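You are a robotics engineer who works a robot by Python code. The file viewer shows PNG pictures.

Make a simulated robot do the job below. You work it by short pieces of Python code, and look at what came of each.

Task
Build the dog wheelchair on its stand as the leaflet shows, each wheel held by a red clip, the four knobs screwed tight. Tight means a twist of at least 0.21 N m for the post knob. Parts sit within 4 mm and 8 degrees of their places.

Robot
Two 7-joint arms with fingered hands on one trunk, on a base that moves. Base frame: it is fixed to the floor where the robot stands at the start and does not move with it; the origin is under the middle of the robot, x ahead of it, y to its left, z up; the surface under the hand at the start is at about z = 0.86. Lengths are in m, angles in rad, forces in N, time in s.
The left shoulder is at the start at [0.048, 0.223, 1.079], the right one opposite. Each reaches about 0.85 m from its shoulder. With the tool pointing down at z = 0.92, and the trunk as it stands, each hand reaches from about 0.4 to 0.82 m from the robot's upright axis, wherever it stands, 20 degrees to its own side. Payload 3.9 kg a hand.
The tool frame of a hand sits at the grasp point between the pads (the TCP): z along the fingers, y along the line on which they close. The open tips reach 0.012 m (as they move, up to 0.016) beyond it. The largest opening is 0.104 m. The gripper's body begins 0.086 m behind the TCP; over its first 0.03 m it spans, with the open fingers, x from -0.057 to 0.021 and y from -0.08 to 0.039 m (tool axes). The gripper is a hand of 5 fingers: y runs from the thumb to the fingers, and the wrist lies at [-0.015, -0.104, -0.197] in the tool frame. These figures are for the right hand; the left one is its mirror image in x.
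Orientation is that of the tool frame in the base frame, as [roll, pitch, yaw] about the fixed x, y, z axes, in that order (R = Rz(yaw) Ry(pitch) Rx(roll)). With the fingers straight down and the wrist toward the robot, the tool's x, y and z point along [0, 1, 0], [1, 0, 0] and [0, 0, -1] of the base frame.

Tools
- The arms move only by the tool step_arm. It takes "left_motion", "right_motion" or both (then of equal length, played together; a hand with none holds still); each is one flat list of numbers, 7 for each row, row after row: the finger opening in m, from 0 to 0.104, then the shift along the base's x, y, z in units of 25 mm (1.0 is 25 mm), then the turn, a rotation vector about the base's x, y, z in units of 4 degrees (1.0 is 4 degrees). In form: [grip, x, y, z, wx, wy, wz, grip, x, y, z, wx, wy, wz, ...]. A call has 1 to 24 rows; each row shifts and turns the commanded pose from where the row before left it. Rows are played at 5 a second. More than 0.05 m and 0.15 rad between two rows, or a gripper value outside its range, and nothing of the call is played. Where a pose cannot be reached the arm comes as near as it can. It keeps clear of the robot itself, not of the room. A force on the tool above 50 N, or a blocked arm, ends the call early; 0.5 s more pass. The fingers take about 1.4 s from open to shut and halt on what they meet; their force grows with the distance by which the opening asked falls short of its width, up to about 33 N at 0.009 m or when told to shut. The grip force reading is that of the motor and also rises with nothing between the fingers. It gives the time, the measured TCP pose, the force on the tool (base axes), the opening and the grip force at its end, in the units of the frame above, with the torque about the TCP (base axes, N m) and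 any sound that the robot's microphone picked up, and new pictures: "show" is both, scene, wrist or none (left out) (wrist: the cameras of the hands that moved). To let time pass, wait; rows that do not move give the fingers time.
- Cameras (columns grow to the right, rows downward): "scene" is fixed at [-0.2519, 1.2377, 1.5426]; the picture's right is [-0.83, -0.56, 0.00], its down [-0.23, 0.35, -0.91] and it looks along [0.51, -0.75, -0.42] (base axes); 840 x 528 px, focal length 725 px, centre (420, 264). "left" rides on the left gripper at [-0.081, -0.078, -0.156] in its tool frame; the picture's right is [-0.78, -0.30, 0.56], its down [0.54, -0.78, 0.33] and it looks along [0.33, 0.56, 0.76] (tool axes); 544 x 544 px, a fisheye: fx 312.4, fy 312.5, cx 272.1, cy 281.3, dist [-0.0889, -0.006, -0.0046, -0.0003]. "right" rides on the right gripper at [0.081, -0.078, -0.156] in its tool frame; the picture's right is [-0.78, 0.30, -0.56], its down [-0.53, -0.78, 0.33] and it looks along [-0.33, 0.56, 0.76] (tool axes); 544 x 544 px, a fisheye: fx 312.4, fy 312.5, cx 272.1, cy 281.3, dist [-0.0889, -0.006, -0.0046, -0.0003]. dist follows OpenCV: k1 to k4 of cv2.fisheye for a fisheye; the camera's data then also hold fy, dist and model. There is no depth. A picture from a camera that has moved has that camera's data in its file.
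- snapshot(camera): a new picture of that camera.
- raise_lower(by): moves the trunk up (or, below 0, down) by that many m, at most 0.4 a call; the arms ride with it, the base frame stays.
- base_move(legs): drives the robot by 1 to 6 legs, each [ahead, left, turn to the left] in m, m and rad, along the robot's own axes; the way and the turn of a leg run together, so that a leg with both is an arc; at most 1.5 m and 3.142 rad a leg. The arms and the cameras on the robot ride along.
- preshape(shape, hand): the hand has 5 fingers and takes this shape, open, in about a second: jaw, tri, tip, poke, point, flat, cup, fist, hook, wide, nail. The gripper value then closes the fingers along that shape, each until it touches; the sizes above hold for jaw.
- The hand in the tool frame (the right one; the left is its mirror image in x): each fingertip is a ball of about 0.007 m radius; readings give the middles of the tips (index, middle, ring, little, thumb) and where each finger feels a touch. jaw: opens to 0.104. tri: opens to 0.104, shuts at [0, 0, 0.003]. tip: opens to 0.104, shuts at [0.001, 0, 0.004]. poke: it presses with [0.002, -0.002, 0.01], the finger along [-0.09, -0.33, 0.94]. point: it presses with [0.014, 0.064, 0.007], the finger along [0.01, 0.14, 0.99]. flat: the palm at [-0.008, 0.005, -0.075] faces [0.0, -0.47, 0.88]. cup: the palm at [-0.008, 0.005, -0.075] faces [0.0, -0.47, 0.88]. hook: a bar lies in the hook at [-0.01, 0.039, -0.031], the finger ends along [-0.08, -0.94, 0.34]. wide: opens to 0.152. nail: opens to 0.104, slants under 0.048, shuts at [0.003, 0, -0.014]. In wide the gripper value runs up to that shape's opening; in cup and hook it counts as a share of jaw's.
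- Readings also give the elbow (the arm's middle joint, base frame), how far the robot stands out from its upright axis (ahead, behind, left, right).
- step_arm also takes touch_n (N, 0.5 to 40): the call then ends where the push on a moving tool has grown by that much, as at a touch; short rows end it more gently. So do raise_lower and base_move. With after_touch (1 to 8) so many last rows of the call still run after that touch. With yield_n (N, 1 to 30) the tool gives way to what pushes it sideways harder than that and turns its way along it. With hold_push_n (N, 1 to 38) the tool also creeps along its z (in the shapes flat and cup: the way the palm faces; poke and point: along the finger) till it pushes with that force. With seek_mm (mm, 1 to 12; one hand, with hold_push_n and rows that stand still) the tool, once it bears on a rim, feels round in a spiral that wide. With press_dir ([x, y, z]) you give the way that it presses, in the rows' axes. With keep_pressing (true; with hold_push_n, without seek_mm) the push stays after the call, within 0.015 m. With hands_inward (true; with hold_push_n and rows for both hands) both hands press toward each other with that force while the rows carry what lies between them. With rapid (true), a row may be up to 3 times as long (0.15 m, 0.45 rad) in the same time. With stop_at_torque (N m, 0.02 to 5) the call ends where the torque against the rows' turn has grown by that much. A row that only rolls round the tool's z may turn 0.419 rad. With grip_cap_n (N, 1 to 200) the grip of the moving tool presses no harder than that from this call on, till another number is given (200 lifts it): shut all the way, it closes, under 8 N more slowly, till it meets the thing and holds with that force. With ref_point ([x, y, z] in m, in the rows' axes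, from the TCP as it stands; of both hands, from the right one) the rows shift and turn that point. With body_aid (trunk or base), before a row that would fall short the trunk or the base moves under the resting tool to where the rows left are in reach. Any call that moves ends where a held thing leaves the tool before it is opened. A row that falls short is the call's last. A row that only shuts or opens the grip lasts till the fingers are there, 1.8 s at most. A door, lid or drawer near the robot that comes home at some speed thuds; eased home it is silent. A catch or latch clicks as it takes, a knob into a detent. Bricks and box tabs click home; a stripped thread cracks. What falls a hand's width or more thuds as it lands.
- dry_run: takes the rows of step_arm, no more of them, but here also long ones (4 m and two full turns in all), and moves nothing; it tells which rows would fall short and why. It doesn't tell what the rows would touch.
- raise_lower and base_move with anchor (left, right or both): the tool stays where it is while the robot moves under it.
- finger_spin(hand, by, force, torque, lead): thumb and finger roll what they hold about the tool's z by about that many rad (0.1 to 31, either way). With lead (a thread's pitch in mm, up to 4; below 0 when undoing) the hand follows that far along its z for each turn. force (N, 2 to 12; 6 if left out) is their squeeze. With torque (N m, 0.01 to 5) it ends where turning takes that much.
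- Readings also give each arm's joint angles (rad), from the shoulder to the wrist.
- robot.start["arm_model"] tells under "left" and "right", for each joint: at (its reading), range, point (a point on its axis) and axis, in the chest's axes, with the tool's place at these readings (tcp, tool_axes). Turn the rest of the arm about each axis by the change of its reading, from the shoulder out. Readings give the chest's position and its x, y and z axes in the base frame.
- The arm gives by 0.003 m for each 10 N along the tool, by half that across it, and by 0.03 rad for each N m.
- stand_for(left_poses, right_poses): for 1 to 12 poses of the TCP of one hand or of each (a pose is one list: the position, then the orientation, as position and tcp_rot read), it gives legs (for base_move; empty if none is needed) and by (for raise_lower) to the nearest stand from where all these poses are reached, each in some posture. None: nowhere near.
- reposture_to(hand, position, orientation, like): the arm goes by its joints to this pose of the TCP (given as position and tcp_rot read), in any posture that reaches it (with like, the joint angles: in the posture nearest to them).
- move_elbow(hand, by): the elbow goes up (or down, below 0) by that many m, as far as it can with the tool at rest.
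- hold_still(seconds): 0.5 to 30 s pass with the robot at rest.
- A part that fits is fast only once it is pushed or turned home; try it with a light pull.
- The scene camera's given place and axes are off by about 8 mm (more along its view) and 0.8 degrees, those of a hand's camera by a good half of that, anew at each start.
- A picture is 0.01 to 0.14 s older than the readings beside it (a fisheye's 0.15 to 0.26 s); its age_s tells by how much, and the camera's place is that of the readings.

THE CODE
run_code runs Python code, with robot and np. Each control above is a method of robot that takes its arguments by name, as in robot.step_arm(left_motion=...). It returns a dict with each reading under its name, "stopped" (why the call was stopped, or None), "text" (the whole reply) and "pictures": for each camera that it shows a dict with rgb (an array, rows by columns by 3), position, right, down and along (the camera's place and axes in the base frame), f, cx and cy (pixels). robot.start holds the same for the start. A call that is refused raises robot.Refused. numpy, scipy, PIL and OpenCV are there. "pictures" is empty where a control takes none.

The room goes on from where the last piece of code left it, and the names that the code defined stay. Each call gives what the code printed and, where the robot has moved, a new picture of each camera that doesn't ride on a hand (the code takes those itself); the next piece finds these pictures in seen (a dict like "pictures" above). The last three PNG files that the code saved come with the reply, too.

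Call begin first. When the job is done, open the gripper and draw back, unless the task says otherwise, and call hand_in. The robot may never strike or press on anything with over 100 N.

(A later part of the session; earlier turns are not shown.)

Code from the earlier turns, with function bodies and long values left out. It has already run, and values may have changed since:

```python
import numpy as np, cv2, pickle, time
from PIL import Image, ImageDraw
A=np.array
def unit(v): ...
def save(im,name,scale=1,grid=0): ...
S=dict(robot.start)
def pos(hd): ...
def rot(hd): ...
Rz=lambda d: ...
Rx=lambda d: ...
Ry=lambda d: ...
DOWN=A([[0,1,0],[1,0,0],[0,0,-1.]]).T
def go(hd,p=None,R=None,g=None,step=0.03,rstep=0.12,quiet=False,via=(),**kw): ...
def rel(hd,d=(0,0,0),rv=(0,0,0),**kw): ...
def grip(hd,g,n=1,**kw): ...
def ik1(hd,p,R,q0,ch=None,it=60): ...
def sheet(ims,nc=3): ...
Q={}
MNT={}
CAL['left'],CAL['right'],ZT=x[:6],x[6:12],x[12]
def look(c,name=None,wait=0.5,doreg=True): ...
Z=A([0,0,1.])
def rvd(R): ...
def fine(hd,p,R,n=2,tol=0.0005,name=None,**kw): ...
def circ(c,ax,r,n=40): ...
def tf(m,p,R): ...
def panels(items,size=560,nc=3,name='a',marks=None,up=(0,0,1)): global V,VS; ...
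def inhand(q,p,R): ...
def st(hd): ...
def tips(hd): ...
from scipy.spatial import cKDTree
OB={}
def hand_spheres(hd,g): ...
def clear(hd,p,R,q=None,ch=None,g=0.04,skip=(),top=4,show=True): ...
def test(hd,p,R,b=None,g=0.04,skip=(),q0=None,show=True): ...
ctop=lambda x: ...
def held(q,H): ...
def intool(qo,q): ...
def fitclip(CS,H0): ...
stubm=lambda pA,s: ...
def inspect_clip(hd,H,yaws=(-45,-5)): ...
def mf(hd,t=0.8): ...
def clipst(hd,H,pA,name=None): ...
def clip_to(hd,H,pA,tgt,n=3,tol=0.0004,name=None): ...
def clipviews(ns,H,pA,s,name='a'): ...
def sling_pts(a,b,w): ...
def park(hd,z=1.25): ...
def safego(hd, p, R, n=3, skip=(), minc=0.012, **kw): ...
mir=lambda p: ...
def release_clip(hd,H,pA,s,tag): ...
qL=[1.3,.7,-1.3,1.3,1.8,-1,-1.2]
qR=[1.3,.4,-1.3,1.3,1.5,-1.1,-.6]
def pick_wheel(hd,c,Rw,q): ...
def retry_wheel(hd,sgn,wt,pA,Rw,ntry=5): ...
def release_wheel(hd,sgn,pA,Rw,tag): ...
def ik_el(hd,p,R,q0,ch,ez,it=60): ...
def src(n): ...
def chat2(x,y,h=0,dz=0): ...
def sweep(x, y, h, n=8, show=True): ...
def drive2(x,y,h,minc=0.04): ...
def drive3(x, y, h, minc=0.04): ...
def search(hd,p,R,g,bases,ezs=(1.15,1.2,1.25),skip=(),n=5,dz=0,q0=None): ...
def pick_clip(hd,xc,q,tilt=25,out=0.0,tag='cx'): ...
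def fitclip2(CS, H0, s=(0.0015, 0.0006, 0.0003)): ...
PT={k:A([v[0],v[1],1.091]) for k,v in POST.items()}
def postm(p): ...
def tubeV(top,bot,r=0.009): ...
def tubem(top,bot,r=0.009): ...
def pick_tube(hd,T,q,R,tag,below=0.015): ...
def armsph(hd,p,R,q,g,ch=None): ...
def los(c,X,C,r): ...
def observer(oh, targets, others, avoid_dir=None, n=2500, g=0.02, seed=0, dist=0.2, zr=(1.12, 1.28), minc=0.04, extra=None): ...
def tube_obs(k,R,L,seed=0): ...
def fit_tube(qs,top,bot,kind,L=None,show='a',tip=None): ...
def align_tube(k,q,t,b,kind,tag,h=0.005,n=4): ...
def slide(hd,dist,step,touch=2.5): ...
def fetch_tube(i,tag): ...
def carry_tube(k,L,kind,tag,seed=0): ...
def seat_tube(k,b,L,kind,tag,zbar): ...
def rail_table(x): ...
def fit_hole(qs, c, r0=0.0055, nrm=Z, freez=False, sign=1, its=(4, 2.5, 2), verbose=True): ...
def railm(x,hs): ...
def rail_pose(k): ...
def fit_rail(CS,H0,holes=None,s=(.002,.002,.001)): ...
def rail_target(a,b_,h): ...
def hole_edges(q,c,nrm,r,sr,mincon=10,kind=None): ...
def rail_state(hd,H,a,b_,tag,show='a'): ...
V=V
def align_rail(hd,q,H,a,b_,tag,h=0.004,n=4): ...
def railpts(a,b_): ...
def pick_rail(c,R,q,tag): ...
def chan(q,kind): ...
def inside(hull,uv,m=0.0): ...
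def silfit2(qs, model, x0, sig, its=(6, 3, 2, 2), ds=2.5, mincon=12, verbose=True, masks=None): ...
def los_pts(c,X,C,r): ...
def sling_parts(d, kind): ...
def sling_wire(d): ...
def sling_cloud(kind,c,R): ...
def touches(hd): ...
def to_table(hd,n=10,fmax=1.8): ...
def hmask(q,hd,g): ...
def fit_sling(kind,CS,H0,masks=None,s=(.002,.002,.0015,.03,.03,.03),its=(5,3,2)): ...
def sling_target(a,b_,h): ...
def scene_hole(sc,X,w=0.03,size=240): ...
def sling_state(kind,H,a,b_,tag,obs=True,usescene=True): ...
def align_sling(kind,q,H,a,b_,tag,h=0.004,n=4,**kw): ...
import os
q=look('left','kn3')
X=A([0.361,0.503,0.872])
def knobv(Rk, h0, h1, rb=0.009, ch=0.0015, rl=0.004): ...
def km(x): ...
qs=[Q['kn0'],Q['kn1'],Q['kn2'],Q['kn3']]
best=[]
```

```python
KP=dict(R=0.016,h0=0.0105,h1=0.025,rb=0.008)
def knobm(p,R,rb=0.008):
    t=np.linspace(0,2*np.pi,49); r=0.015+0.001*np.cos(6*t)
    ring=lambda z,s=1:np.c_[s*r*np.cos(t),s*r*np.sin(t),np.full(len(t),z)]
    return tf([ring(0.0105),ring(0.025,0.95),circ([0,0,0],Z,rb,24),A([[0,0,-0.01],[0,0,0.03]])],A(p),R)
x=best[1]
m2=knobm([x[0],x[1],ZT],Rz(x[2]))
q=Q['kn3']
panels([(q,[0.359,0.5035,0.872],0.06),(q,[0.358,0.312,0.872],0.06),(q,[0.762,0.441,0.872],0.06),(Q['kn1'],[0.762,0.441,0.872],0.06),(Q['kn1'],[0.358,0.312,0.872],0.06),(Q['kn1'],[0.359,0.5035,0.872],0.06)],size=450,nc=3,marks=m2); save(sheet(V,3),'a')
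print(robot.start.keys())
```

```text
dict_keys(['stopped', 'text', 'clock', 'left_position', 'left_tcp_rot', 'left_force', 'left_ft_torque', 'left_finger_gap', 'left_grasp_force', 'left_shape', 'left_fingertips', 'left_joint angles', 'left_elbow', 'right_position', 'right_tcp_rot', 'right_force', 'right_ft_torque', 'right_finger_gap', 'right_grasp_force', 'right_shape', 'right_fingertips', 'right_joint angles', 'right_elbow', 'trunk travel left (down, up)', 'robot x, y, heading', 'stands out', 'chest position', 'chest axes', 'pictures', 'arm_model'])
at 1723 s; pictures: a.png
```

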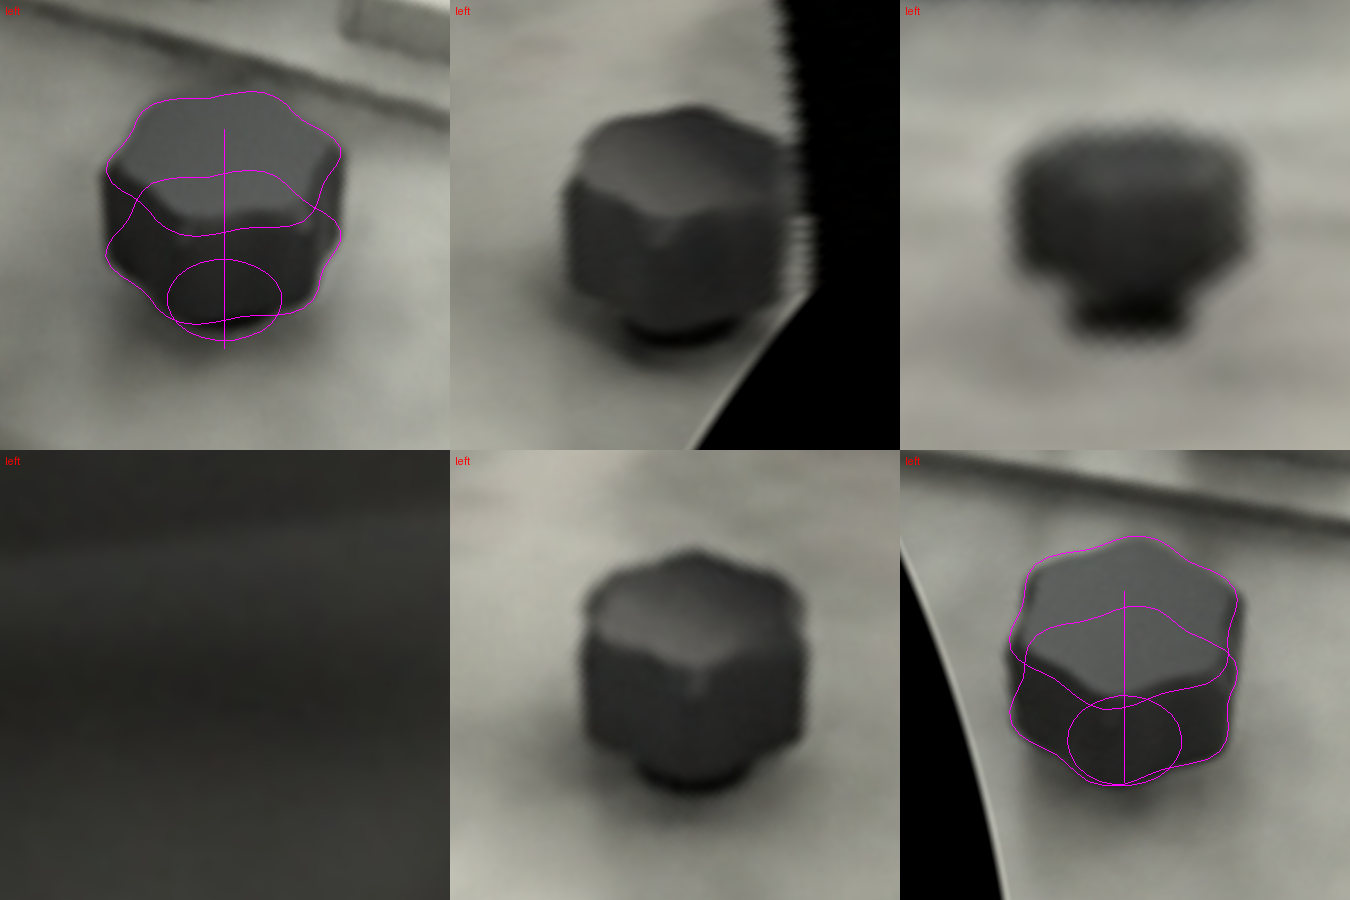

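```python
Rk=Rz(-31.3)@DOWN
pk2=A([0.3588,0.5035,ZT+0.0215])
test('left',pk2,Rk,None,0.046,skip=('knob2',))
test('left',pk2+[0,0,0.07],Rk,None,0.046,skip=('knob2',))
print(S['left_fingertips'], S['left_shape'], S['left_finger_gap'])
print(tips('left'))
print(rot('left').T@(A(tips('left'))-pos('left')).T if True else '')
```

```text
left [0.3588 0.5035 0.8799] None q [ 0.64  0.92 -0.73  1.37  1.31 -0.88 -0.41] err 0.000 margin 1.13 elbow [-0.02  0.62  1.11]
   clear [(0.006, 'rack', 'finger'), (0.008, 'table', 'finger'), (0.147, 'knob1', 'finger'), (0.252, 'axles', 'finger')]
left [0.3588 0.5035 0.9499] None q [ 0.7   0.98 -0.68  1.49  1.31 -1.02 -0.32] err 0.000 margin 0.98 elbow [-0.02  0.64  1.13]
   clear [(0.057, 'rack', 'finger'), (0.078, 'table', 'finger'), (0.165, 'knob1', 'finger'), (0.253, 'cn', 'finger')]
[[0.0002, 0.0303, 0.004], [0.0086, -0.004, -0.0478], [0.0252, -0.0068, -0.0559], [0.0359, -0.0078, -0.0617], [0.0005, -0.0311, 0.0028]] tip 0.0459
   tips [[0.0002, 0.0303, 0.004], [0.0086, -0.004, -0.0478], [0.0005, -0.0311, 0.0028]] touch [[-0.0075, 0.025, 0.0039], [0.0088, 0.025, 0.0038], [0.0005, -0.0265, 0.0031]]
None
   tips [[0.0002, 0.0303, 0.004], [0.0086, -0.004, -0.0478], [0.0005, -0.0311, 0.0028]] touch [[-0.0075, 0.025, 0.0039], [0.0088, 0.025, 0.0038], [0.0005, -0.0265, 0.0031]]
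Traceback (most recent call last):
  File "code195", line 7, in <module>
    print(rot('left').T@(A(tips('left'))-pos('left')).T if True else '')
                         ~~~~~~~~~~~~~~~^~~~~~~~~~~~
TypeError: unsupported operand type(s) for -: 'NoneType' and 'float'
at 1723 s; pictures: none, as the robot has not moved
```

```python
r=rel('left',[0,0,0.04],quiet=True); 
safego('left',pk2+[0,0,0.05],Rk,n=2,skip=('knob2',))
grip('left',0.041,3)
q=look('left','k2a',doreg=False)
def kfit(qs,x0,masks=None,free_z=0.0005,verbose=True):
    def m(x):
        H,B=knobv(0.016,0.009,0.0258,0.008); R=Rz(x[2]); p=A([x[0],x[1],ZT+x[3]])
        return [(H@R.T+p,'dark',False),(B@R.T+p,'dark',False)]
    return silfit2(qs,m,list(x0)+[0],[0.005,0.005,20,free_z],its=(6,4,3,2,2),ds=1.5,masks=masks,verbose=verbose)
def knobm(p,R,rb=0.008):
    t=np.linspace(0,2*np.pi,49); r=0.015+0.001*np.cos(6*t)
    ring=lambda z,s=1:np.c_[s*r*np.cos(t),s*r*np.sin(t),np.full(len(t),z)]
    return tf([ring(0.009),ring(0.0258,0.95),circ([0,0,0],Z,rb,24),A([[0,0,-0.01],[0,0,0.03]])],A(p),R)
x=kfit([q],[0.3588,0.5035,-1.3])
x2=kfit([q,Q['kn1'],Q['kn2'],Q['kn0']],[0.3588,0.5035,-1.3],free_z=0.002)
print(q['TP'],pos('left'))
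panels([(q,[0.359,0.5035,0.872],0.06),(q,[0.359,0.5035,0.9],0.2)],size=600,nc=2,marks=knobm([x[0],x[1],ZT],Rz(x[2]))); save(sheet(V,2),'a')
```

```text
left p [0.3593 0.5044 0.9306] rv [  0.4   0.1 -31.3] F [-0.3, -0.8, 0.6] T [0.0, -0.04, -0.01] gap 0.0459 gf 0.0 stop None
   elbow [-0.0233, 0.6288, 1.109] [ 0.61  0.91 -0.55  1.48  1.23 -1.06 -0.35] [(0.038, 'rack', 'finger'), (0.058, 'table', 'finger'), (0.159, 'knob1', 'finger'), (0.251, 'axles', 'finger')]
left p [0.3592 0.5043 0.9306] rv [  0.4   0.1 -31.3] F [0.4, 0.6, 0.2] T [0.01, 0.03, 0.0] gap 0.0385 gf 0.1 stop None
fit [0.3603, 0.5045, -0.7399, -0.0009] n [79] med 0.26
fit [0.3607, 0.5044, -2.2197, -0.0018] n [79, 77, 70, 54] med 0.34
[0.3589 0.5039 0.93  ] [0.3592 0.5043 0.9306]
at 1728 s; pictures: scene, a.png
```

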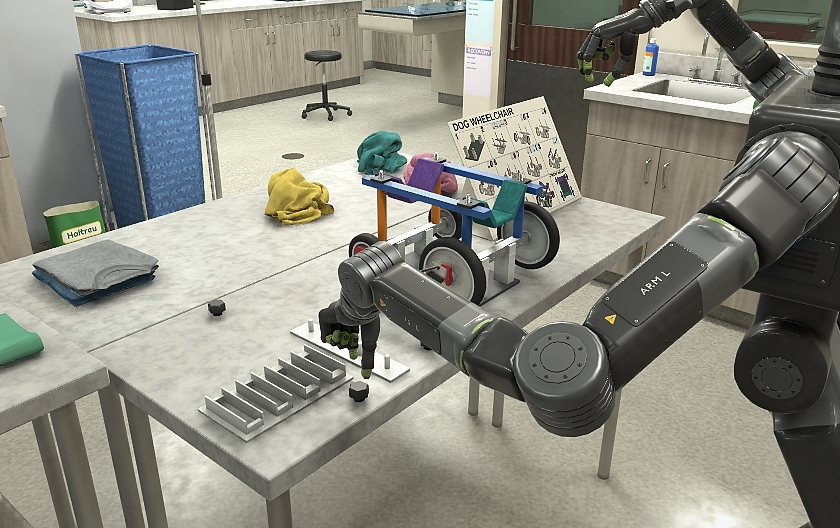

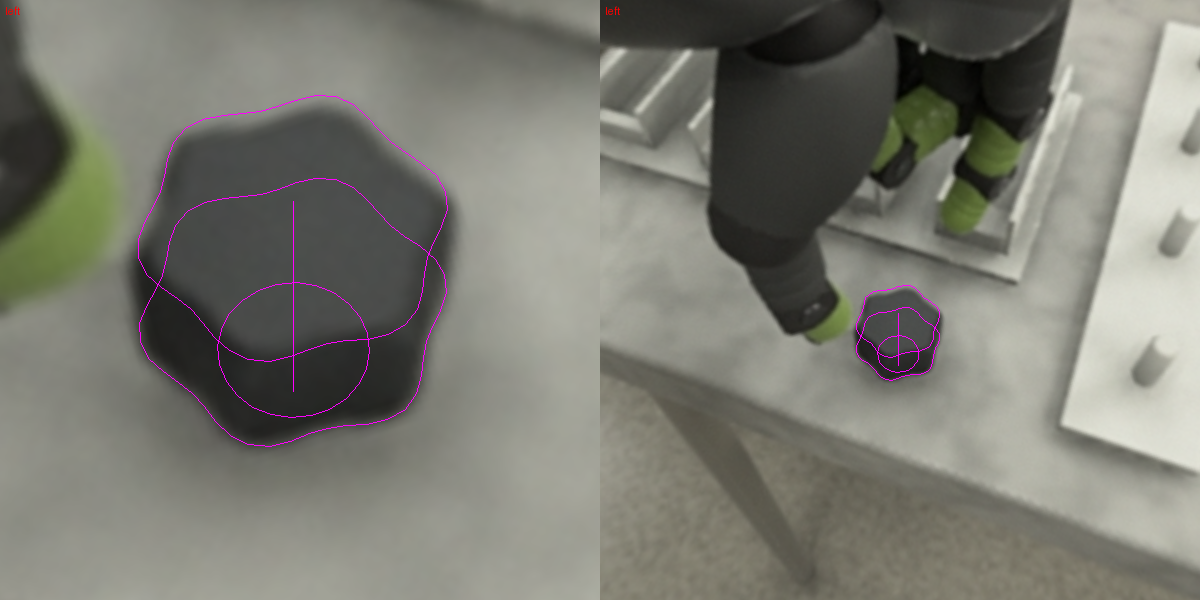

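```python
pk2=A([0.3597,0.5040,ZT+0.0225]); Rk=Rz(-31.5)@DOWN
r=go('left',pk2,Rk,step=0.008,touch_n=4)
q=fine('left',pk2,Rk,n=1,name='k2b') if False else look('left','k2b',doreg=False)
print(q['TP'],rvd(q['TR']@Rk.T))
x=kfit([q,Q['k2a']],[0.3597,0.504,-1.3],free_z=0.001)
panels([(q,[0.359,0.5035,0.872],0.08)],size=700,nc=1,marks=knobm([x[0],x[1],ZT+x[3]],Rz(x[2]))); save(sheet(V,1),'a')
print('knob in tool',inhand(q,A([x[0],x[1],ZT+x[3]]),Rz(x[2]))[0])
```

```text
left p [0.3598 0.5047 0.879 ] rv [  0.    0.  -31.4] F [0.0, 0.3, -0.1] T [0.01, 0.01, 0.02] gap 0.039 gf 0.2 stop None
[0.3596 0.5043 0.8794] [-0.0069  0.0835  0.0398]
fit [0.3628, 0.505, -1.8587, -0.0058] n [99, 76] med 0.32
knob in tool [0.0023 0.0023 0.0267]
at 1731 s; pictures: scene, a.png
```

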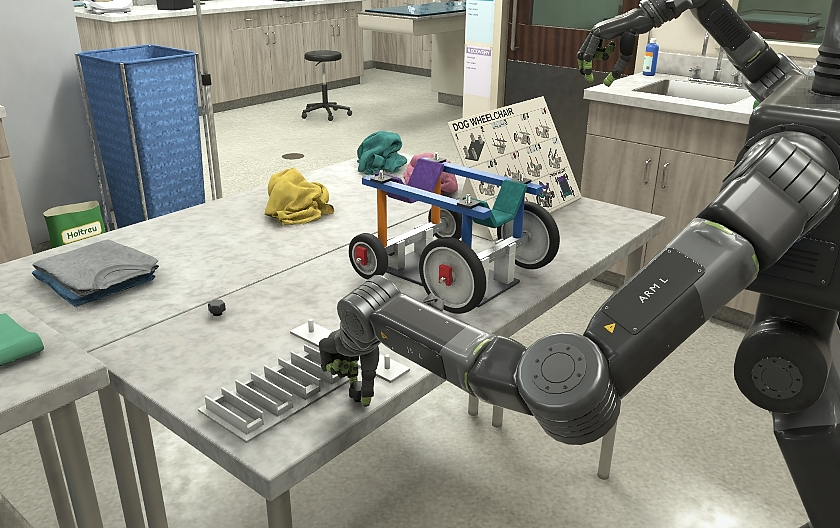

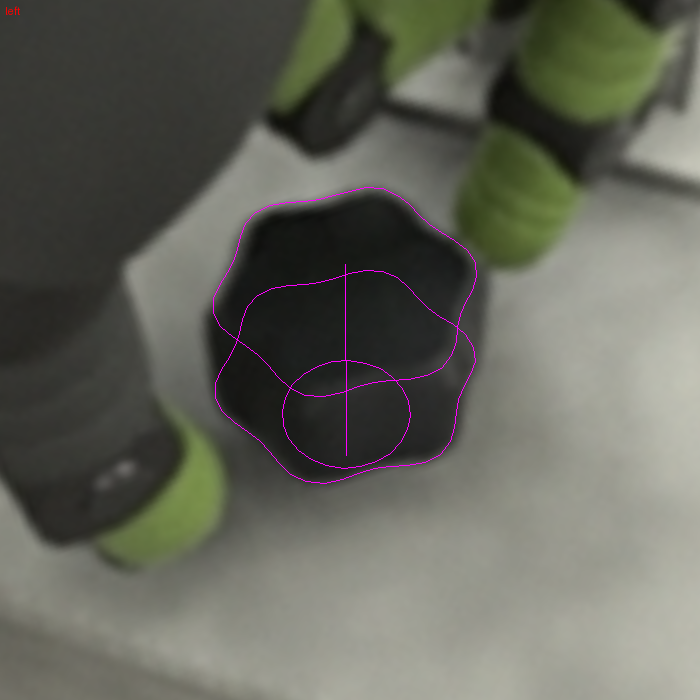

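```python
rel('left',[0.0004,0,0.001],quiet=True)
r=grip('left',0.0,6,grip_cap_n=9)
tips('left')
q=look('left','k2c',doreg=False)
r=rel('left',[0,0,0.03],step=0.008)
q2=look('left','k2d',doreg=False)
panels([(q,q['TP']-[0,0,0.007],0.08),(q2,q2['TP']-[0,0,0.007],0.08)],size=600,nc=2); save(sheet(V,2),'a')
tips('left')
```

```text
left p [0.3603 0.5057 0.8807] rv [  0.    0.  -31.4] F [-0.3, 0.2, -0.7] T [0.03, -0.02, 0.03] gap 0.0278 gf 8.7 stop None
   tips [[-0.0011, 0.0202, 0.0037], [0.0087, -0.0027, -0.0588], [0.0003, -0.0217, 0.0031]] touch [[0.0005, 0.0155, 0.0049], [0.0008, -0.0162, 0.0031]]
left p [0.3594 0.5059 0.9106] rv [  0.    0.  -31.4] F [0.1, -0.5, -1.0] T [-0.02, 0.0, 0.03] gap 0.0278 gf 9.1 stop None
   tips [[-0.0011, 0.0202, 0.0037], [0.0082, -0.0024, -0.0588], [-0.0011, -0.0222, 0.0028]] touch [[0.0012, 0.0159, 0.0038], [-0.0015, -0.0168, 0.0025]]
at 1736 s; pictures: scene, a.png
```

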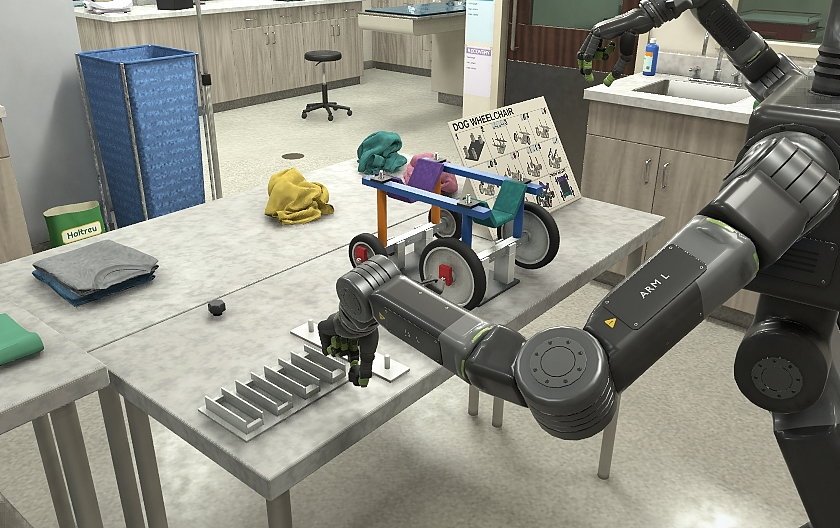

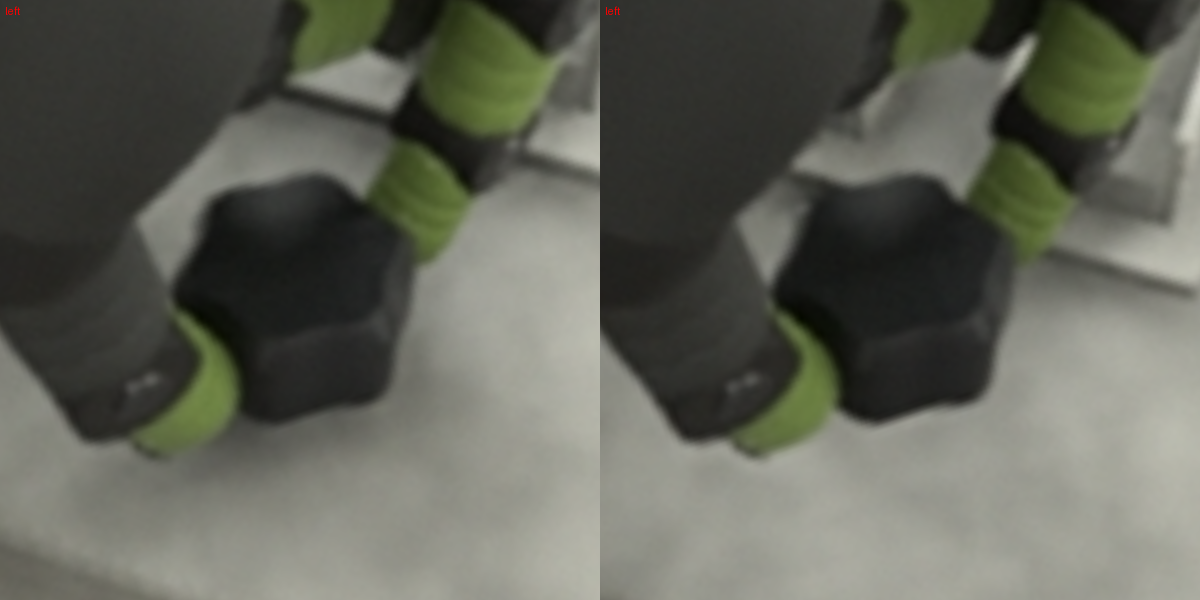

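```python
OB.pop('knob2',None)
safego('left',[0.34,0.42,1.17],Rz(-31.5)@DOWN,n=3)
pn=PT['nl']+[0,0,0.022]
for yw in(-80,-60,-45,-30,-15,0,15):
    e,m,c=test('left',pn-[0,0,0.016],Rz(yw)@DOWN,None,0.028,skip=('postnl','tnl'),show=False); print(yw,round(e,4),round(m,2),c[:3])
print(S['robot x, y, heading'])
```

```text
left p [0.3411 0.42   1.1702] rv [  0.    0.1 -31.4] F [0.1, 0.4, 0.0] T [-0.01, -0.02, 0.02] gap 0.0277 gf 9.4 stop None
   elbow [0.053, 0.6123, 1.1805] [ 1.1   0.84 -0.54  1.74  1.26 -1.61  0.06] [(0.25, 'table', 'upper'), (0.258, 'wnl', 'finger'), (0.265, 'teal', 'finger'), (0.266, 'railL', 'finger')]
-80 0.0 0.66 [(0.006, 'teal', 'finger'), (0.015, 'railL', 'finger'), (0.074, 'wnl', 'finger')]
-60 0.0 0.71 [(0.007, 'teal', 'finger'), (0.014, 'railL', 'finger'), (0.075, 'wnl', 'finger')]
-45 0.0 0.73 [(0.008, 'teal', 'finger'), (0.014, 'railL', 'finger'), (0.076, 'wnl', 'finger')]
-30 0.0 0.69 [(0.009, 'teal', 'finger'), (0.014, 'railL', 'finger'), (0.078, 'wnl', 'finger')]
-15 0.0 0.62 [(0.009, 'teal', 'finger'), (0.015, 'railL', 'finger'), (0.076, 'wnl', 'finger')]
0 0.0 0.55 [(0.009, 'teal', 'finger'), (0.016, 'railL', 'finger'), (0.074, 'wnl', 'finger')]
15 0.0 0.49 [(0.009, 'teal', 'finger'), (0.014, 'railL', 'finger'), (0.073, 'wnl', 'finger')]
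[-0.1582, 0.1518, 0.009]
at 1739 s; pictures: scene
```

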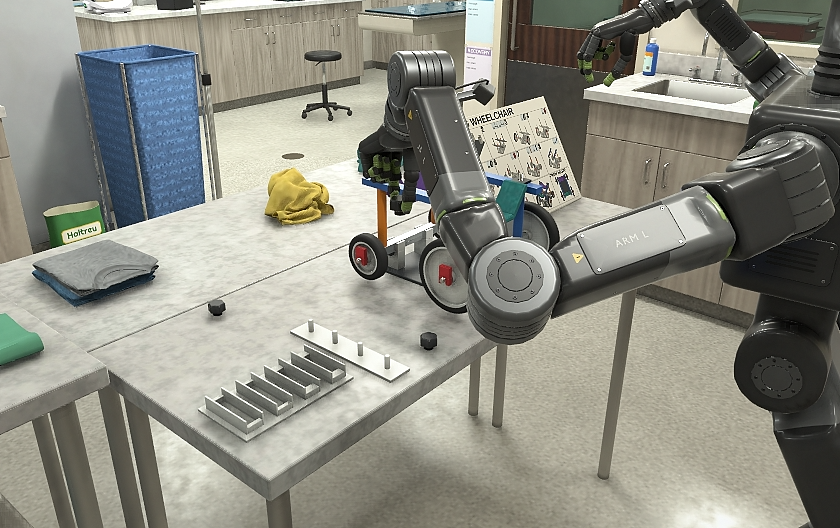

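```python
Rn=Rz(-45)@DOWN
safego('left',PT['nl']+[0,0,0.022+0.04],Rn,n=3)
sets=[armsph('left',PT['nl']+[0,0,z],Rz(yw)@DOWN,ik1('left',PT['nl']+[0,0,z],Rz(yw)@DOWN,S['left_joint angles'])[0],0.028) for z,yw in[(0.03,-45),(0.06,-45),(0.005,-45),(0.005,-80),(0.005,-10)]]
ob=observer('right',[PT['nl'],PT['nl']+[0,0,0.008],PT['nl']-[0,0,0.012]],sets,avoid_dir=[1,0,0],n=4000,dist=0.2,zr=(1.08,1.25))
```

```text
left p [0.3818 0.1408 1.1565] rv [ -0.6   0.  -44.9] F [-0.6, -0.2, 0.0] T [-0.01, 0.02, 0.01] gap 0.0252 gf 8.9 stop None
   elbow [0.1583, 0.4323, 1.1921] [ 1.29  0.22 -0.85  1.46  1.03 -1.52  0.18] [(0.051, 'postnl', 'finger'), (0.064, 'teal', 'finger'), (0.07, 'railL', 'finger'), (0.084, 'tnl', 'finger')]
observer right [0.463 0.046 1.117] [ 11. -22.  65.] cam-target [-0.05 -0.18  0.13] score 0.77 792
at 1744 s; pictures: scene
```

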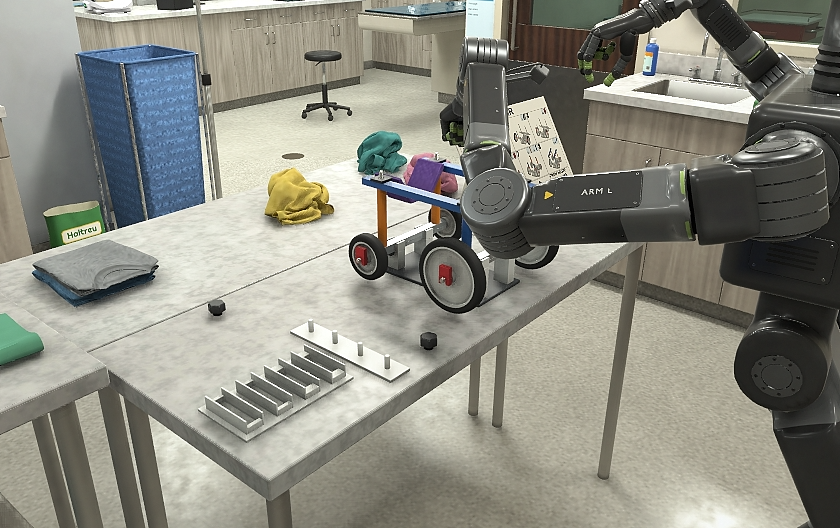

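```python
q=look('left','k2e')
st('left'); tips('left')
panels([(Q['k2d'],Q['k2d']['TP']-[0,0,0.007],0.08),(q,q['TP']-[0,0,0.007],0.08),(q,q['TP']-[0,0,0.03],0.2)],size=500,nc=3); save(sheet(V,3),'a')
```

```text
reg 93 [-0.  -0.4  0.2  1.4 -0.6 -0.7] res 0.12
left p [0.3812 0.1391 1.1569] rv [ -0.6   0.  -44.9] F [1.0, -0.7, 0.0] T [-0.02, -0.01, 0.02] gap 0.0252 gf 8.8 stop None
   tips [[0.0, 0.0203, 0.0038], [0.0082, -0.0024, -0.0588], [-0.0007, -0.0223, 0.0028]] touch [[0.0009, 0.0152, 0.0041], [0.0016, -0.0171, 0.0029]]
at 1744 s; pictures: scene, a.png
```

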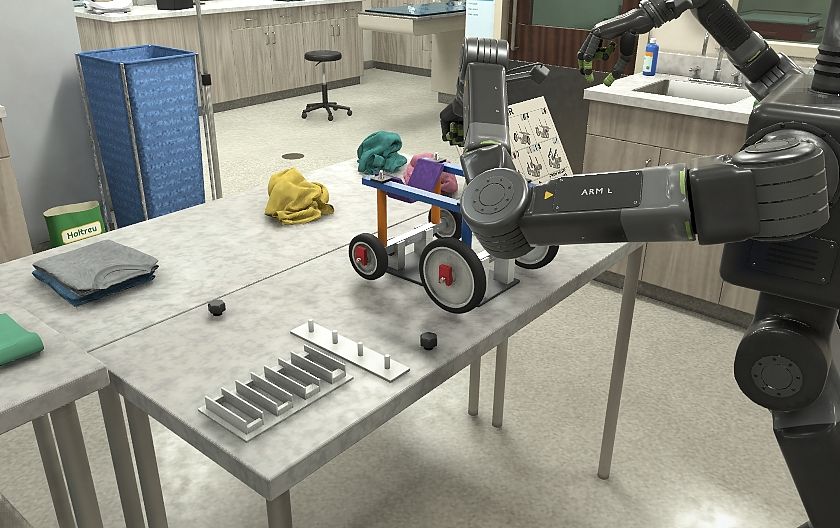

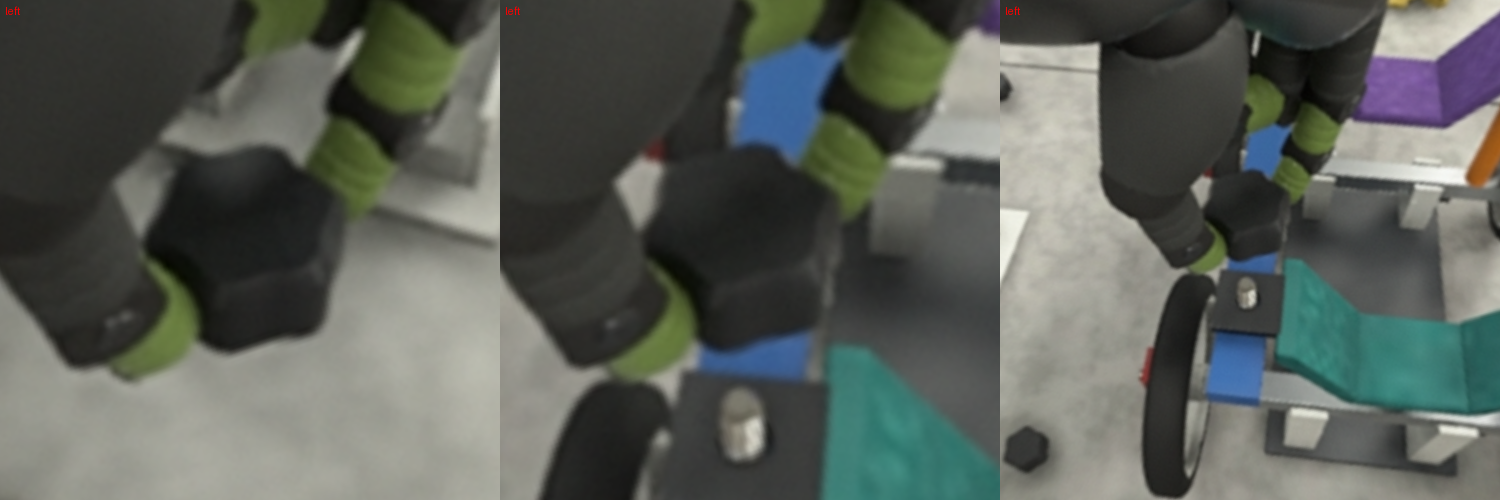

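```python
def observer2(oh,targets,others,avoid_dir=None,n=5000,g=0.02,seed=0,dist=0.2,elev=18,minc=0.04,tilt=(-75,0),yawr=(-10,110),show=3):
    rng=np.random.default_rng(seed); t_,Rm=MNT[oh]; s=1 if oh=='right' else -1; X=np.mean(targets,0); out=[]
    Co=np.vstack([o[0] for o in others]); ro=np.concatenate([o[1] for o in others]); C0,r0=hand_spheres(oh,g); obs=cKDTree(np.vstack(list(OB.values()))); 
    for i in range(n):
        R=Rz(s*rng.uniform(*yawr))@Ry(rng.uniform(*tilt))@Rx(rng.uniform(-35,35))@DOWN
        az=np.radians(rng.uniform(0,360)); el=np.radians(elev+rng.uniform(-8,10)); d=dist*rng.uniform(0.8,1.5)
        ax=(R@Rm)[:,2]; az=np.arctan2(-ax[1],-ax[0])+np.radians(rng.uniform(-42,42))
        cp=X+d*A([np.cos(az)*np.cos(el),np.sin(az)*np.cos(el),np.sin(el)]); p=cp-R@t_
        if min(unit(T-cp)@ax for T in targets)<np.cos(np.radians(40)): continue
        C=C0@R.T+p
        if (obs.query(C)[0]-r0).min()<minc or C[:,2].min()<ZT+0.08: continue
        if min(los(cp,T,C[:-9],r0[:-9]).min() for T in targets)<0.008: continue
        if min(los(cp,T,*others[0]).min() for T in targets)<0.003: continue
        if (np.linalg.norm(C[:,None]-Co[None],axis=2)-r0[:,None]-ro[None]).min()<0.035: continue
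        v=unit(X-cp); sc=-abs(np.linalg.norm(X-cp)-dist)*4-abs(np.degrees(el)-elev)/40
        if avoid_dir is not None: sc+=abs(np.cross(unit(v*[1,1,0]),unit(A(avoid_dir)*[1,1,0]))[2])
        out.append((sc,p,R))
    out.sort(key=lambda o:-o[0]); res=[]
    for sc,p,R in out[:150]:
        q,err,mar,pts=ik1(oh,p,R,qR if oh=='right' else qL)
        if err>0.001 or mar<0.3: continue
        c=clear(oh,p,R,q,None,g,show=False)
        if c[0][0]<minc: continue
        C,r=armsph(oh,p,R,q,g)
        if (np.linalg.norm(C[:,None]-Co[None],axis=2)-r[:,None]-ro[None]).min()<0.03: continue
        print('observer',oh,p.round(3),rvd(R@DOWN.T).round(0),'cam-target',(p+R@t_-X).round(2),'score %.2f'%sc,len(out),'elbow',pts[3].round(2),'mar %.2f'%mar,c[:2]); res.append((p,R))
        if len(res)>=show: break
    if not res: print('no observer',len(out))
    return res
obs_=observer2('right',[PT['nl'],PT['nl']+[0,0,0.008],PT['nl']-[0,0,0.010]],sets,avoid_dir=[1,0,0],n=8000,show=5)
```

```text
observer right [0.523 0.055 1.114] [ -3. -46.  88.] cam-target [ 0.01 -0.21  0.06] score 0.87 364 elbow [ 0.16 -0.16  1.18] mar 0.66 [(0.053, 'railL', 'finger'), (0.055, 'postnr', 'cam')]
observer right [0.503 0.044 1.147] [ 28. -49.  75.] cam-target [ 0.   -0.24  0.08] score 0.79 364 elbow [ 0.16 -0.14  1.18] mar 0.43 [(0.06, 'railR', 'hand'), (0.079, 'purple', 'hand')]
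observer right [0.482 0.039 1.123] [  7. -49.  76.] cam-target [-0.04 -0.22  0.06] score 0.78 364 elbow [ 0.12 -0.2   1.12] mar 0.82 [(0.048, 'railR', 'hand'), (0.063, 'postnr', 'cam')]
observer right [0.459 0.039 1.125] [ 18. -43.  76.] cam-target [-0.05 -0.23  0.08] score 0.77 364 elbow [ 0.12 -0.2   1.12] mar 0.79 [(0.049, 'railR', 'hand'), (0.056, 'teal', 'hand')]
observer right [0.499 0.014 1.136] [ -1. -50.  74.] cam-target [-0.04 -0.23  0.07] score 0.77 364 elbow [ 0.11 -0.22  1.13] mar 0.89 [(0.055, 'railR', 'finger'), (0.071, 'purple', 'finger')]
at 1744 s; pictures: none, as the robot has not moved
```

```python
po,Ro=obs_[4]
safego('right',po+[-0.03,-0.08,0.12],Ro,n=3)
safego('right',po,Ro,n=2)
pn=PT['nl']+[0,0,0.0225+0.012]
go('left',pn,Rn,step=0.008)
ql=fine('left',pn,Rn,n=2,name='k2f'); qr=look('right','k2fr')
panels([(ql,PT['nl']+[0,0,0.012],0.08),(qr,PT['nl']+[0,0,0.012],0.08)],size=700,nc=2,marks=postm(PT['nl'])); save(sheet(V,2),'a')
```

```text
right p [ 0.4706 -0.0689  1.2567] rv [ -1.2 -50.4  73.9] F [-0.4, 0.7, 0.8] T [-0.03, 0.03, 0.04] gap 0.0208 gf 0.1 stop None
   elbow [0.1029, -0.2714, 1.1937] [ 1.2   0.69 -0.54  1.18  1.92 -1.17 -1.33] [(0.166, 'railR', 'finger'), (0.177, 'postnr', 'finger'), (0.182, 'teal', 'finger'), (0.185, 'postfr', 'finger')]
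right p [0.4989 0.017  1.1334] rv [ -1.5 -50.2  74. ] F [-0.3, -0.5, -0.1] T [0.0, -0.01, -0.02] gap 0.0208 gf 0.0 stop None
   elbow [0.112, -0.2259, 1.1394] [ 1.03  0.53 -0.62  1.15  1.87 -0.95 -1.49] [(0.055, 'railR', 'finger'), (0.071, 'purple', 'finger'), (0.073, 'postnr', 'cam'), (0.075, 'teal', 'cam')]
left p [0.3877 0.1413 1.1276] rv [  0.2   0.1 -44.9] F [0.3, 0.0, -0.9] T [0.0, -0.01, -0.01] gap 0.0276 gf 9.6 stop None
  reg 61 [-0.7 -0.2 -0.3 -0.1  0.2 -0.7] res 0.12
  err mm [-2.8 -1.1  0. ] deg [-0.34 -0.07 -0.09]
  reg 65 [ 0.1  0.4  1.   0.5  0.7 -1. ] res 0.14
  err mm [ 0.1 -0.8  0.4] deg [0.04 0.21 0.43]
  reg 61 [ 0.2 -0.1  0.6  0.5  0.4 -1.1] res 0.13
  err mm [ 0.5 -0.2 -0.2] deg [-0.02  0.15 -0.1 ]
  reg: too few 0
at 1755 s; pictures: scene, a.png
```

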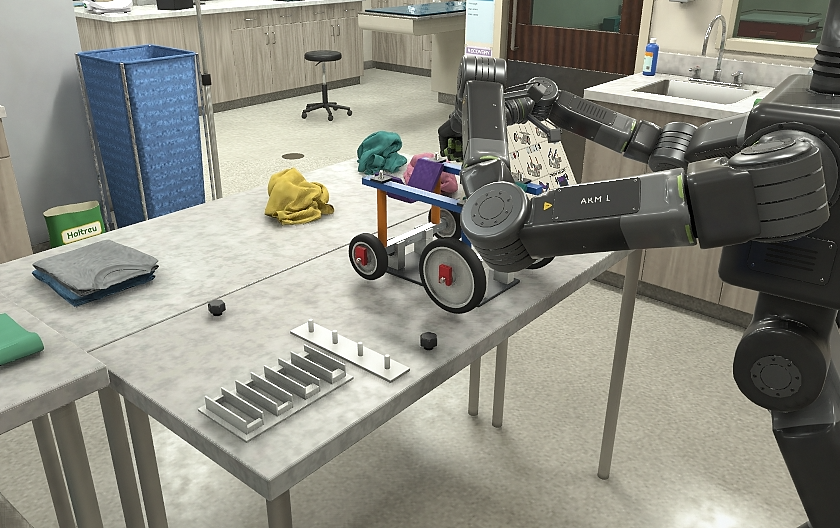

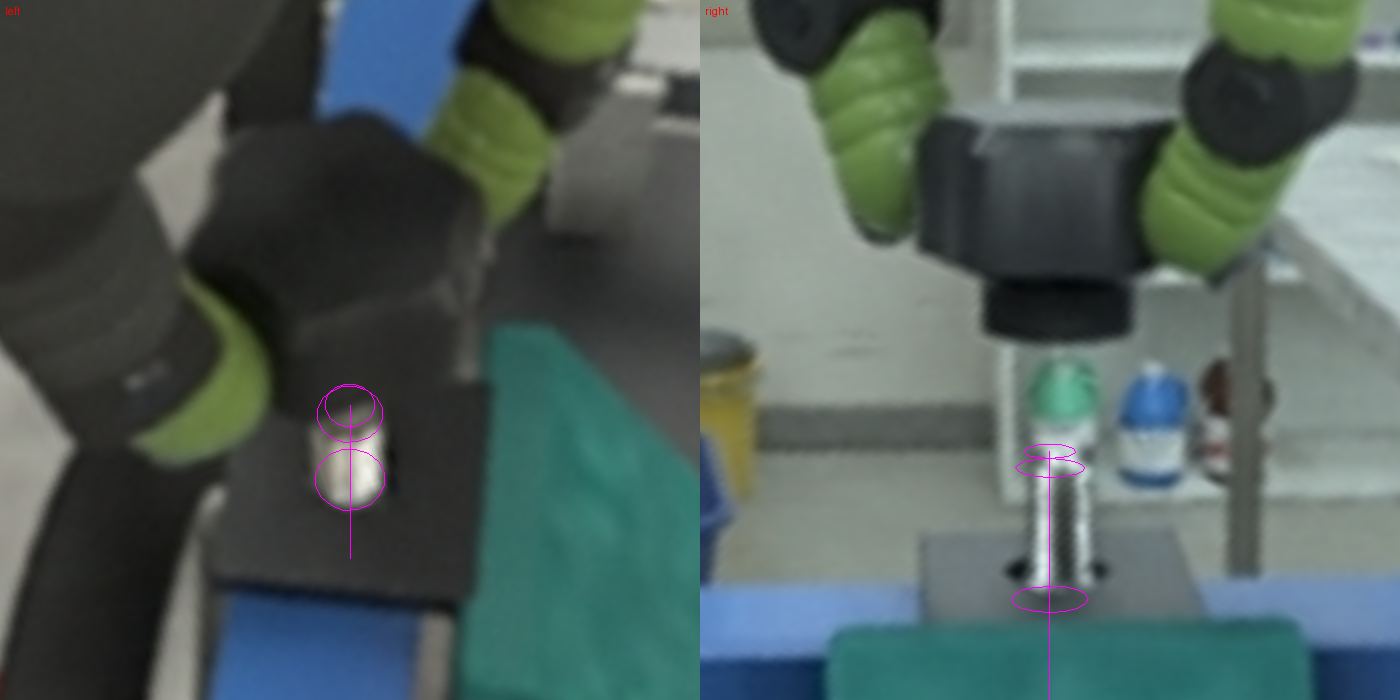

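```python
pn=PT['nl']+[-0.0003,-0.0008,0.0225+0.004]
rel('left',pn-ql['TP'],step=0.004,touch_n=3,quiet=True)
ql=fine('left',pn,Rn,n=2,name='k2g',tol=0.0005); qr=look('right','k2gr',doreg=False)
def kview(ql,qr,key,dz=0.006,w=0.07):
    X=PT[key]+[0,0,dz]
    panels([(ql,X,w),(qr,X,w)],size=700,nc=2,marks=[A([PT[key]+[0,0,0.035],PT[key]+[0,0,0.03]]),A([PT[key]-[0,0,0.02],PT[key]-[0,0,0.03]])]); save(sheet(V,2),'a')
kview(ql,qr,'nl')
```

```text
reg 58 [-0.2 -0.3 -0.4 -0.1 -0.3 -0.2] res 0.13
  err mm [0.6 2.1 0.4] deg [-0.06  0.08 -0.09]
  reg 50 [ 0.1 -0.5  1.3 -0.8 -0.7 -0.6] res 0.12
  err mm [-0.2 -0.6 -0.9] deg [ 0.02  0.13 -0.06]
  reg 55 [ 0.1  0.6 -0.1  0.5  0.6 -0.3] res 0.10
  err mm [ 0.5 -0.5 -0.3] deg [ 0.19 -0.38 -0.09]
at 1759 s; pictures: scene, a.png
```

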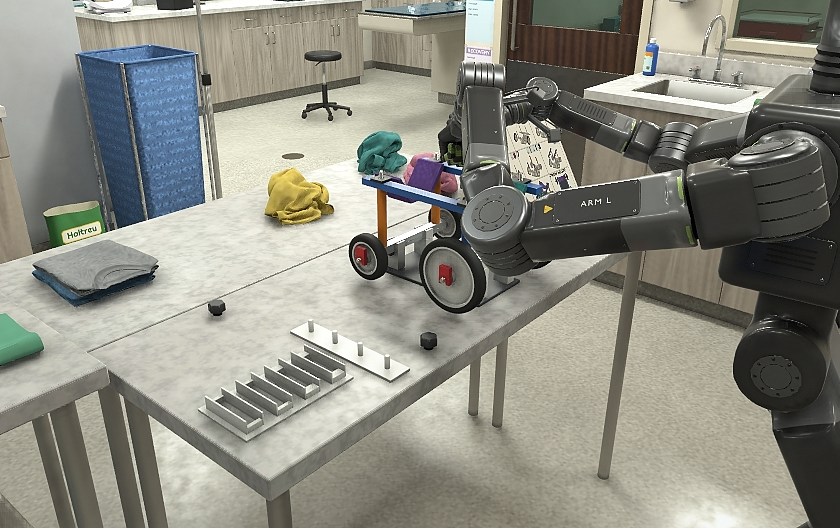

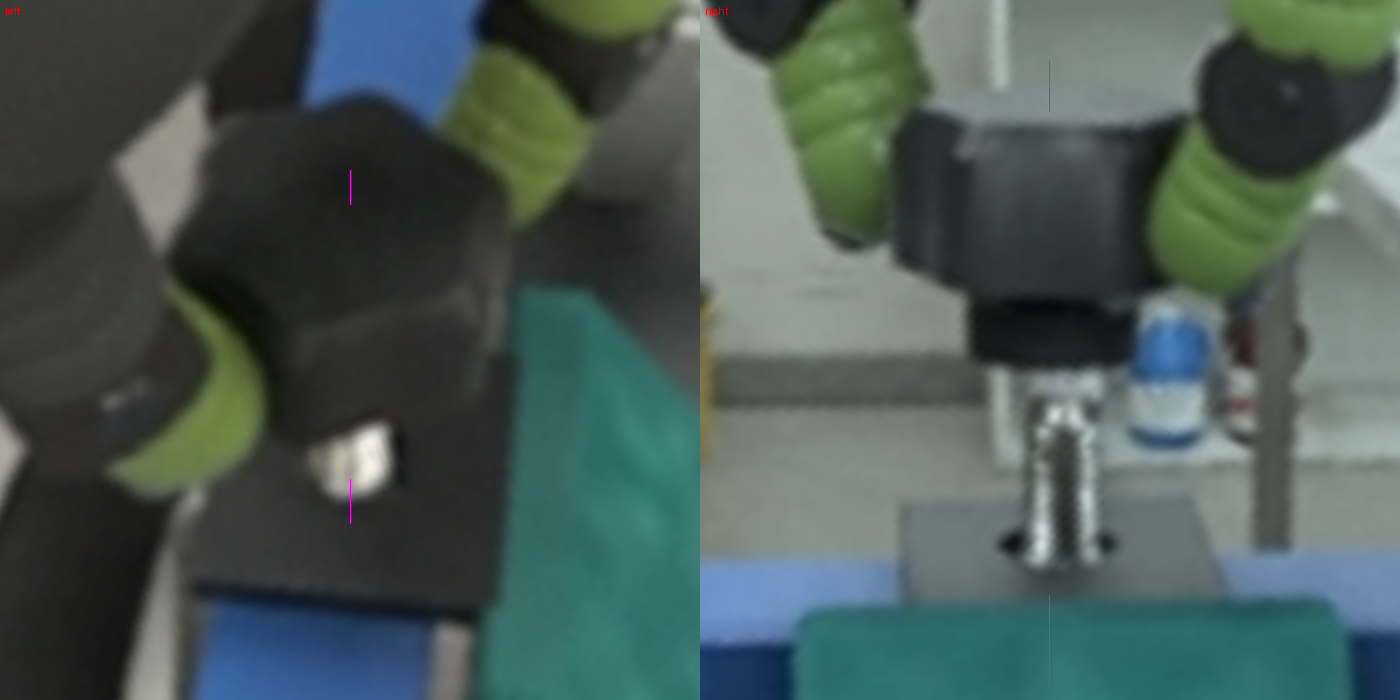

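```python
f0=mf('left',1.0); print('f0',f0)
r=rel('left',[0.0009,-0.0008,-0.002],step=0.002,touch_n=2.5)
ql=look('left','k2h'); print(ql['TP']-PT['nl'])
r=rel('left',[0,0,-0.008],step=0.001,touch_n=2.5)
print('f',mf('left',1.0)-f0)
ql=look('left','k2h'); qr=look('right','k2hr',doreg=False); print(ql['TP']-PT['nl'])
kview(ql,qr,'nl')
```

```text
f0 [-0.2159  0.0489 -0.25  ]
left p [0.3838 0.1407 1.1188] rv [ -0.4   0.2 -44.9] F [-0.3, -0.8, 0.4] T [-0.03, 0.0, 0.01] gap 0.0276 gf 9.2 stop None
  reg 54 [ 0.1 -0.1 -0.   0.5  0.3  1.6] res 0.12
[ 0.0001 -0.0003  0.0247]
left p [0.3852 0.1401 1.109 ] rv [ -0.3   0.2 -45.1] F [0.5, -0.3, -0.1] T [-0.01, 0.01, -0.01] gap 0.0277 gf 8.4 stop None
f [ 0.1073 -0.2707 -0.21  ]
  reg 45 [-0.3 -0.   0.2 -0.3  1.1  0.2] res 0.12
[ 0.0007 -0.0006  0.0164]
at 1766 s; pictures: scene, a.png
```

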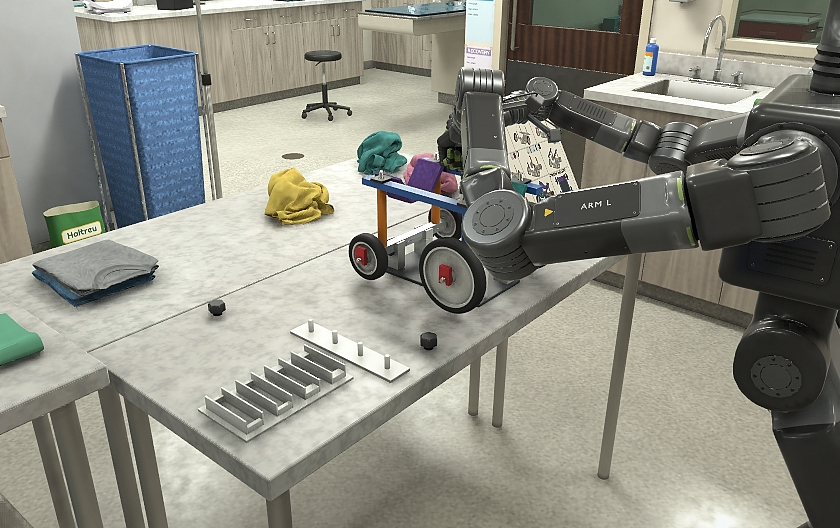

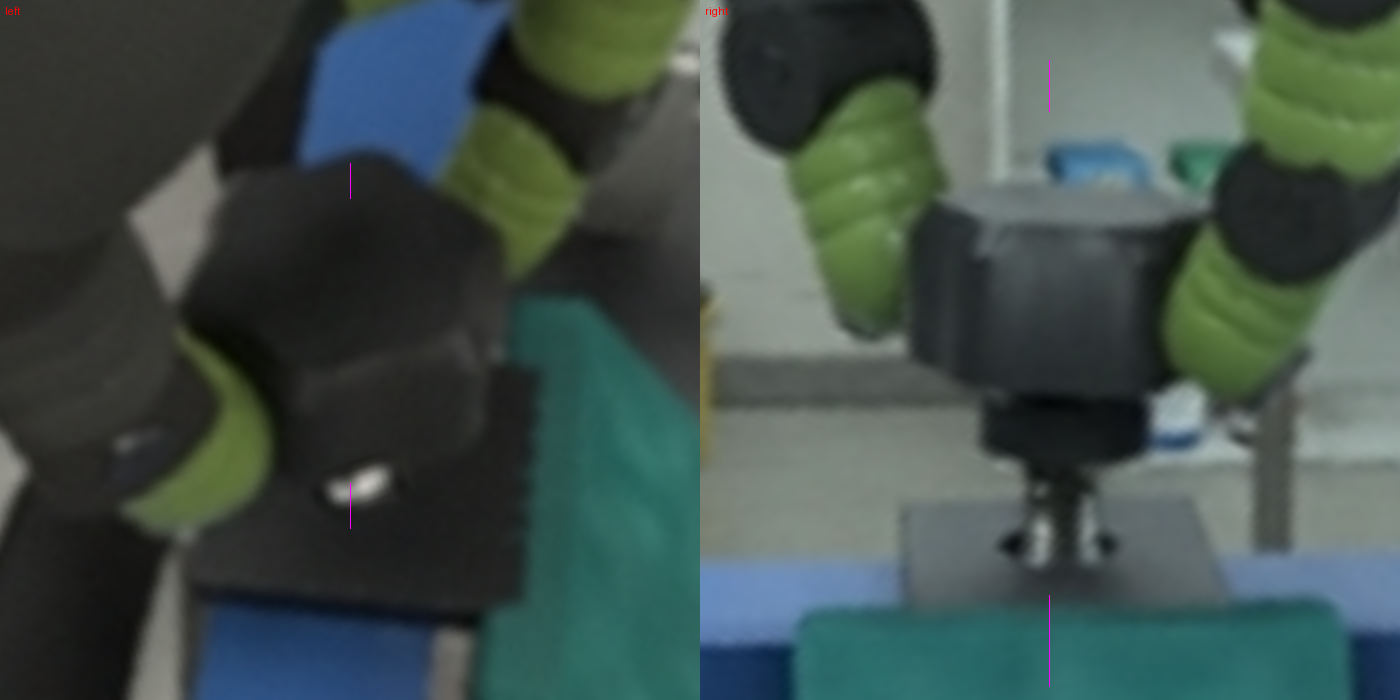

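```python
r=rel('left',[0,0,-0.007],step=0.001,touch_n=2.0)
print(r['text'][-400:])
print('f',mf('left',1.0)-f0)
ql=look('left','k2i'); qr=look('right','k2ir',doreg=False); print(ql['TP']-PT['nl'])
kview(ql,qr,'nl')
```

```text
> stopped in row 7 (left hand): the force on the tool changed by as much as was asked; the commanded pose now lies on the row's line, as far along as the tool got
left p [0.3846 0.1404 1.1024] rv [ -0.4   0.2 -45. ] F [-0.3, -1.7, 1.2] T [-0.02, -0.02, -0.01] gap 0.027 gf 9.0 stop stopped in row 7 (left hand): the force on the tool changed by as much as was asked; the commanded pose now lies on the row's line, as far along as the tool got
own, up): [-0.385, 0.006]
robot x, y, heading: [-0.1582, 0.1518, 0.009]
stands out: [0.682, 0.305, 0.362, 0.455]
chest position: [-0.1857, 0.1464, 1.2711]
chest axes: [[1.0, 0.0095, -0.0029], [-0.0095, 1.0, 0.0012], [0.0029, -0.0012, 1.0]]
stopped in row 7 (left hand): the force on the tool changed by as much as was asked; the commanded pose now lies on the row's line, as far along as the tool got
f [ 0.6617 -1.8034  1.77  ]
  reg 42 [ 0.2 -0.4  0.7  0.6  0.2  1.1] res 0.14
[-0.0002 -0.0007  0.0107]
at 1770 s; pictures: scene, a.png
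```

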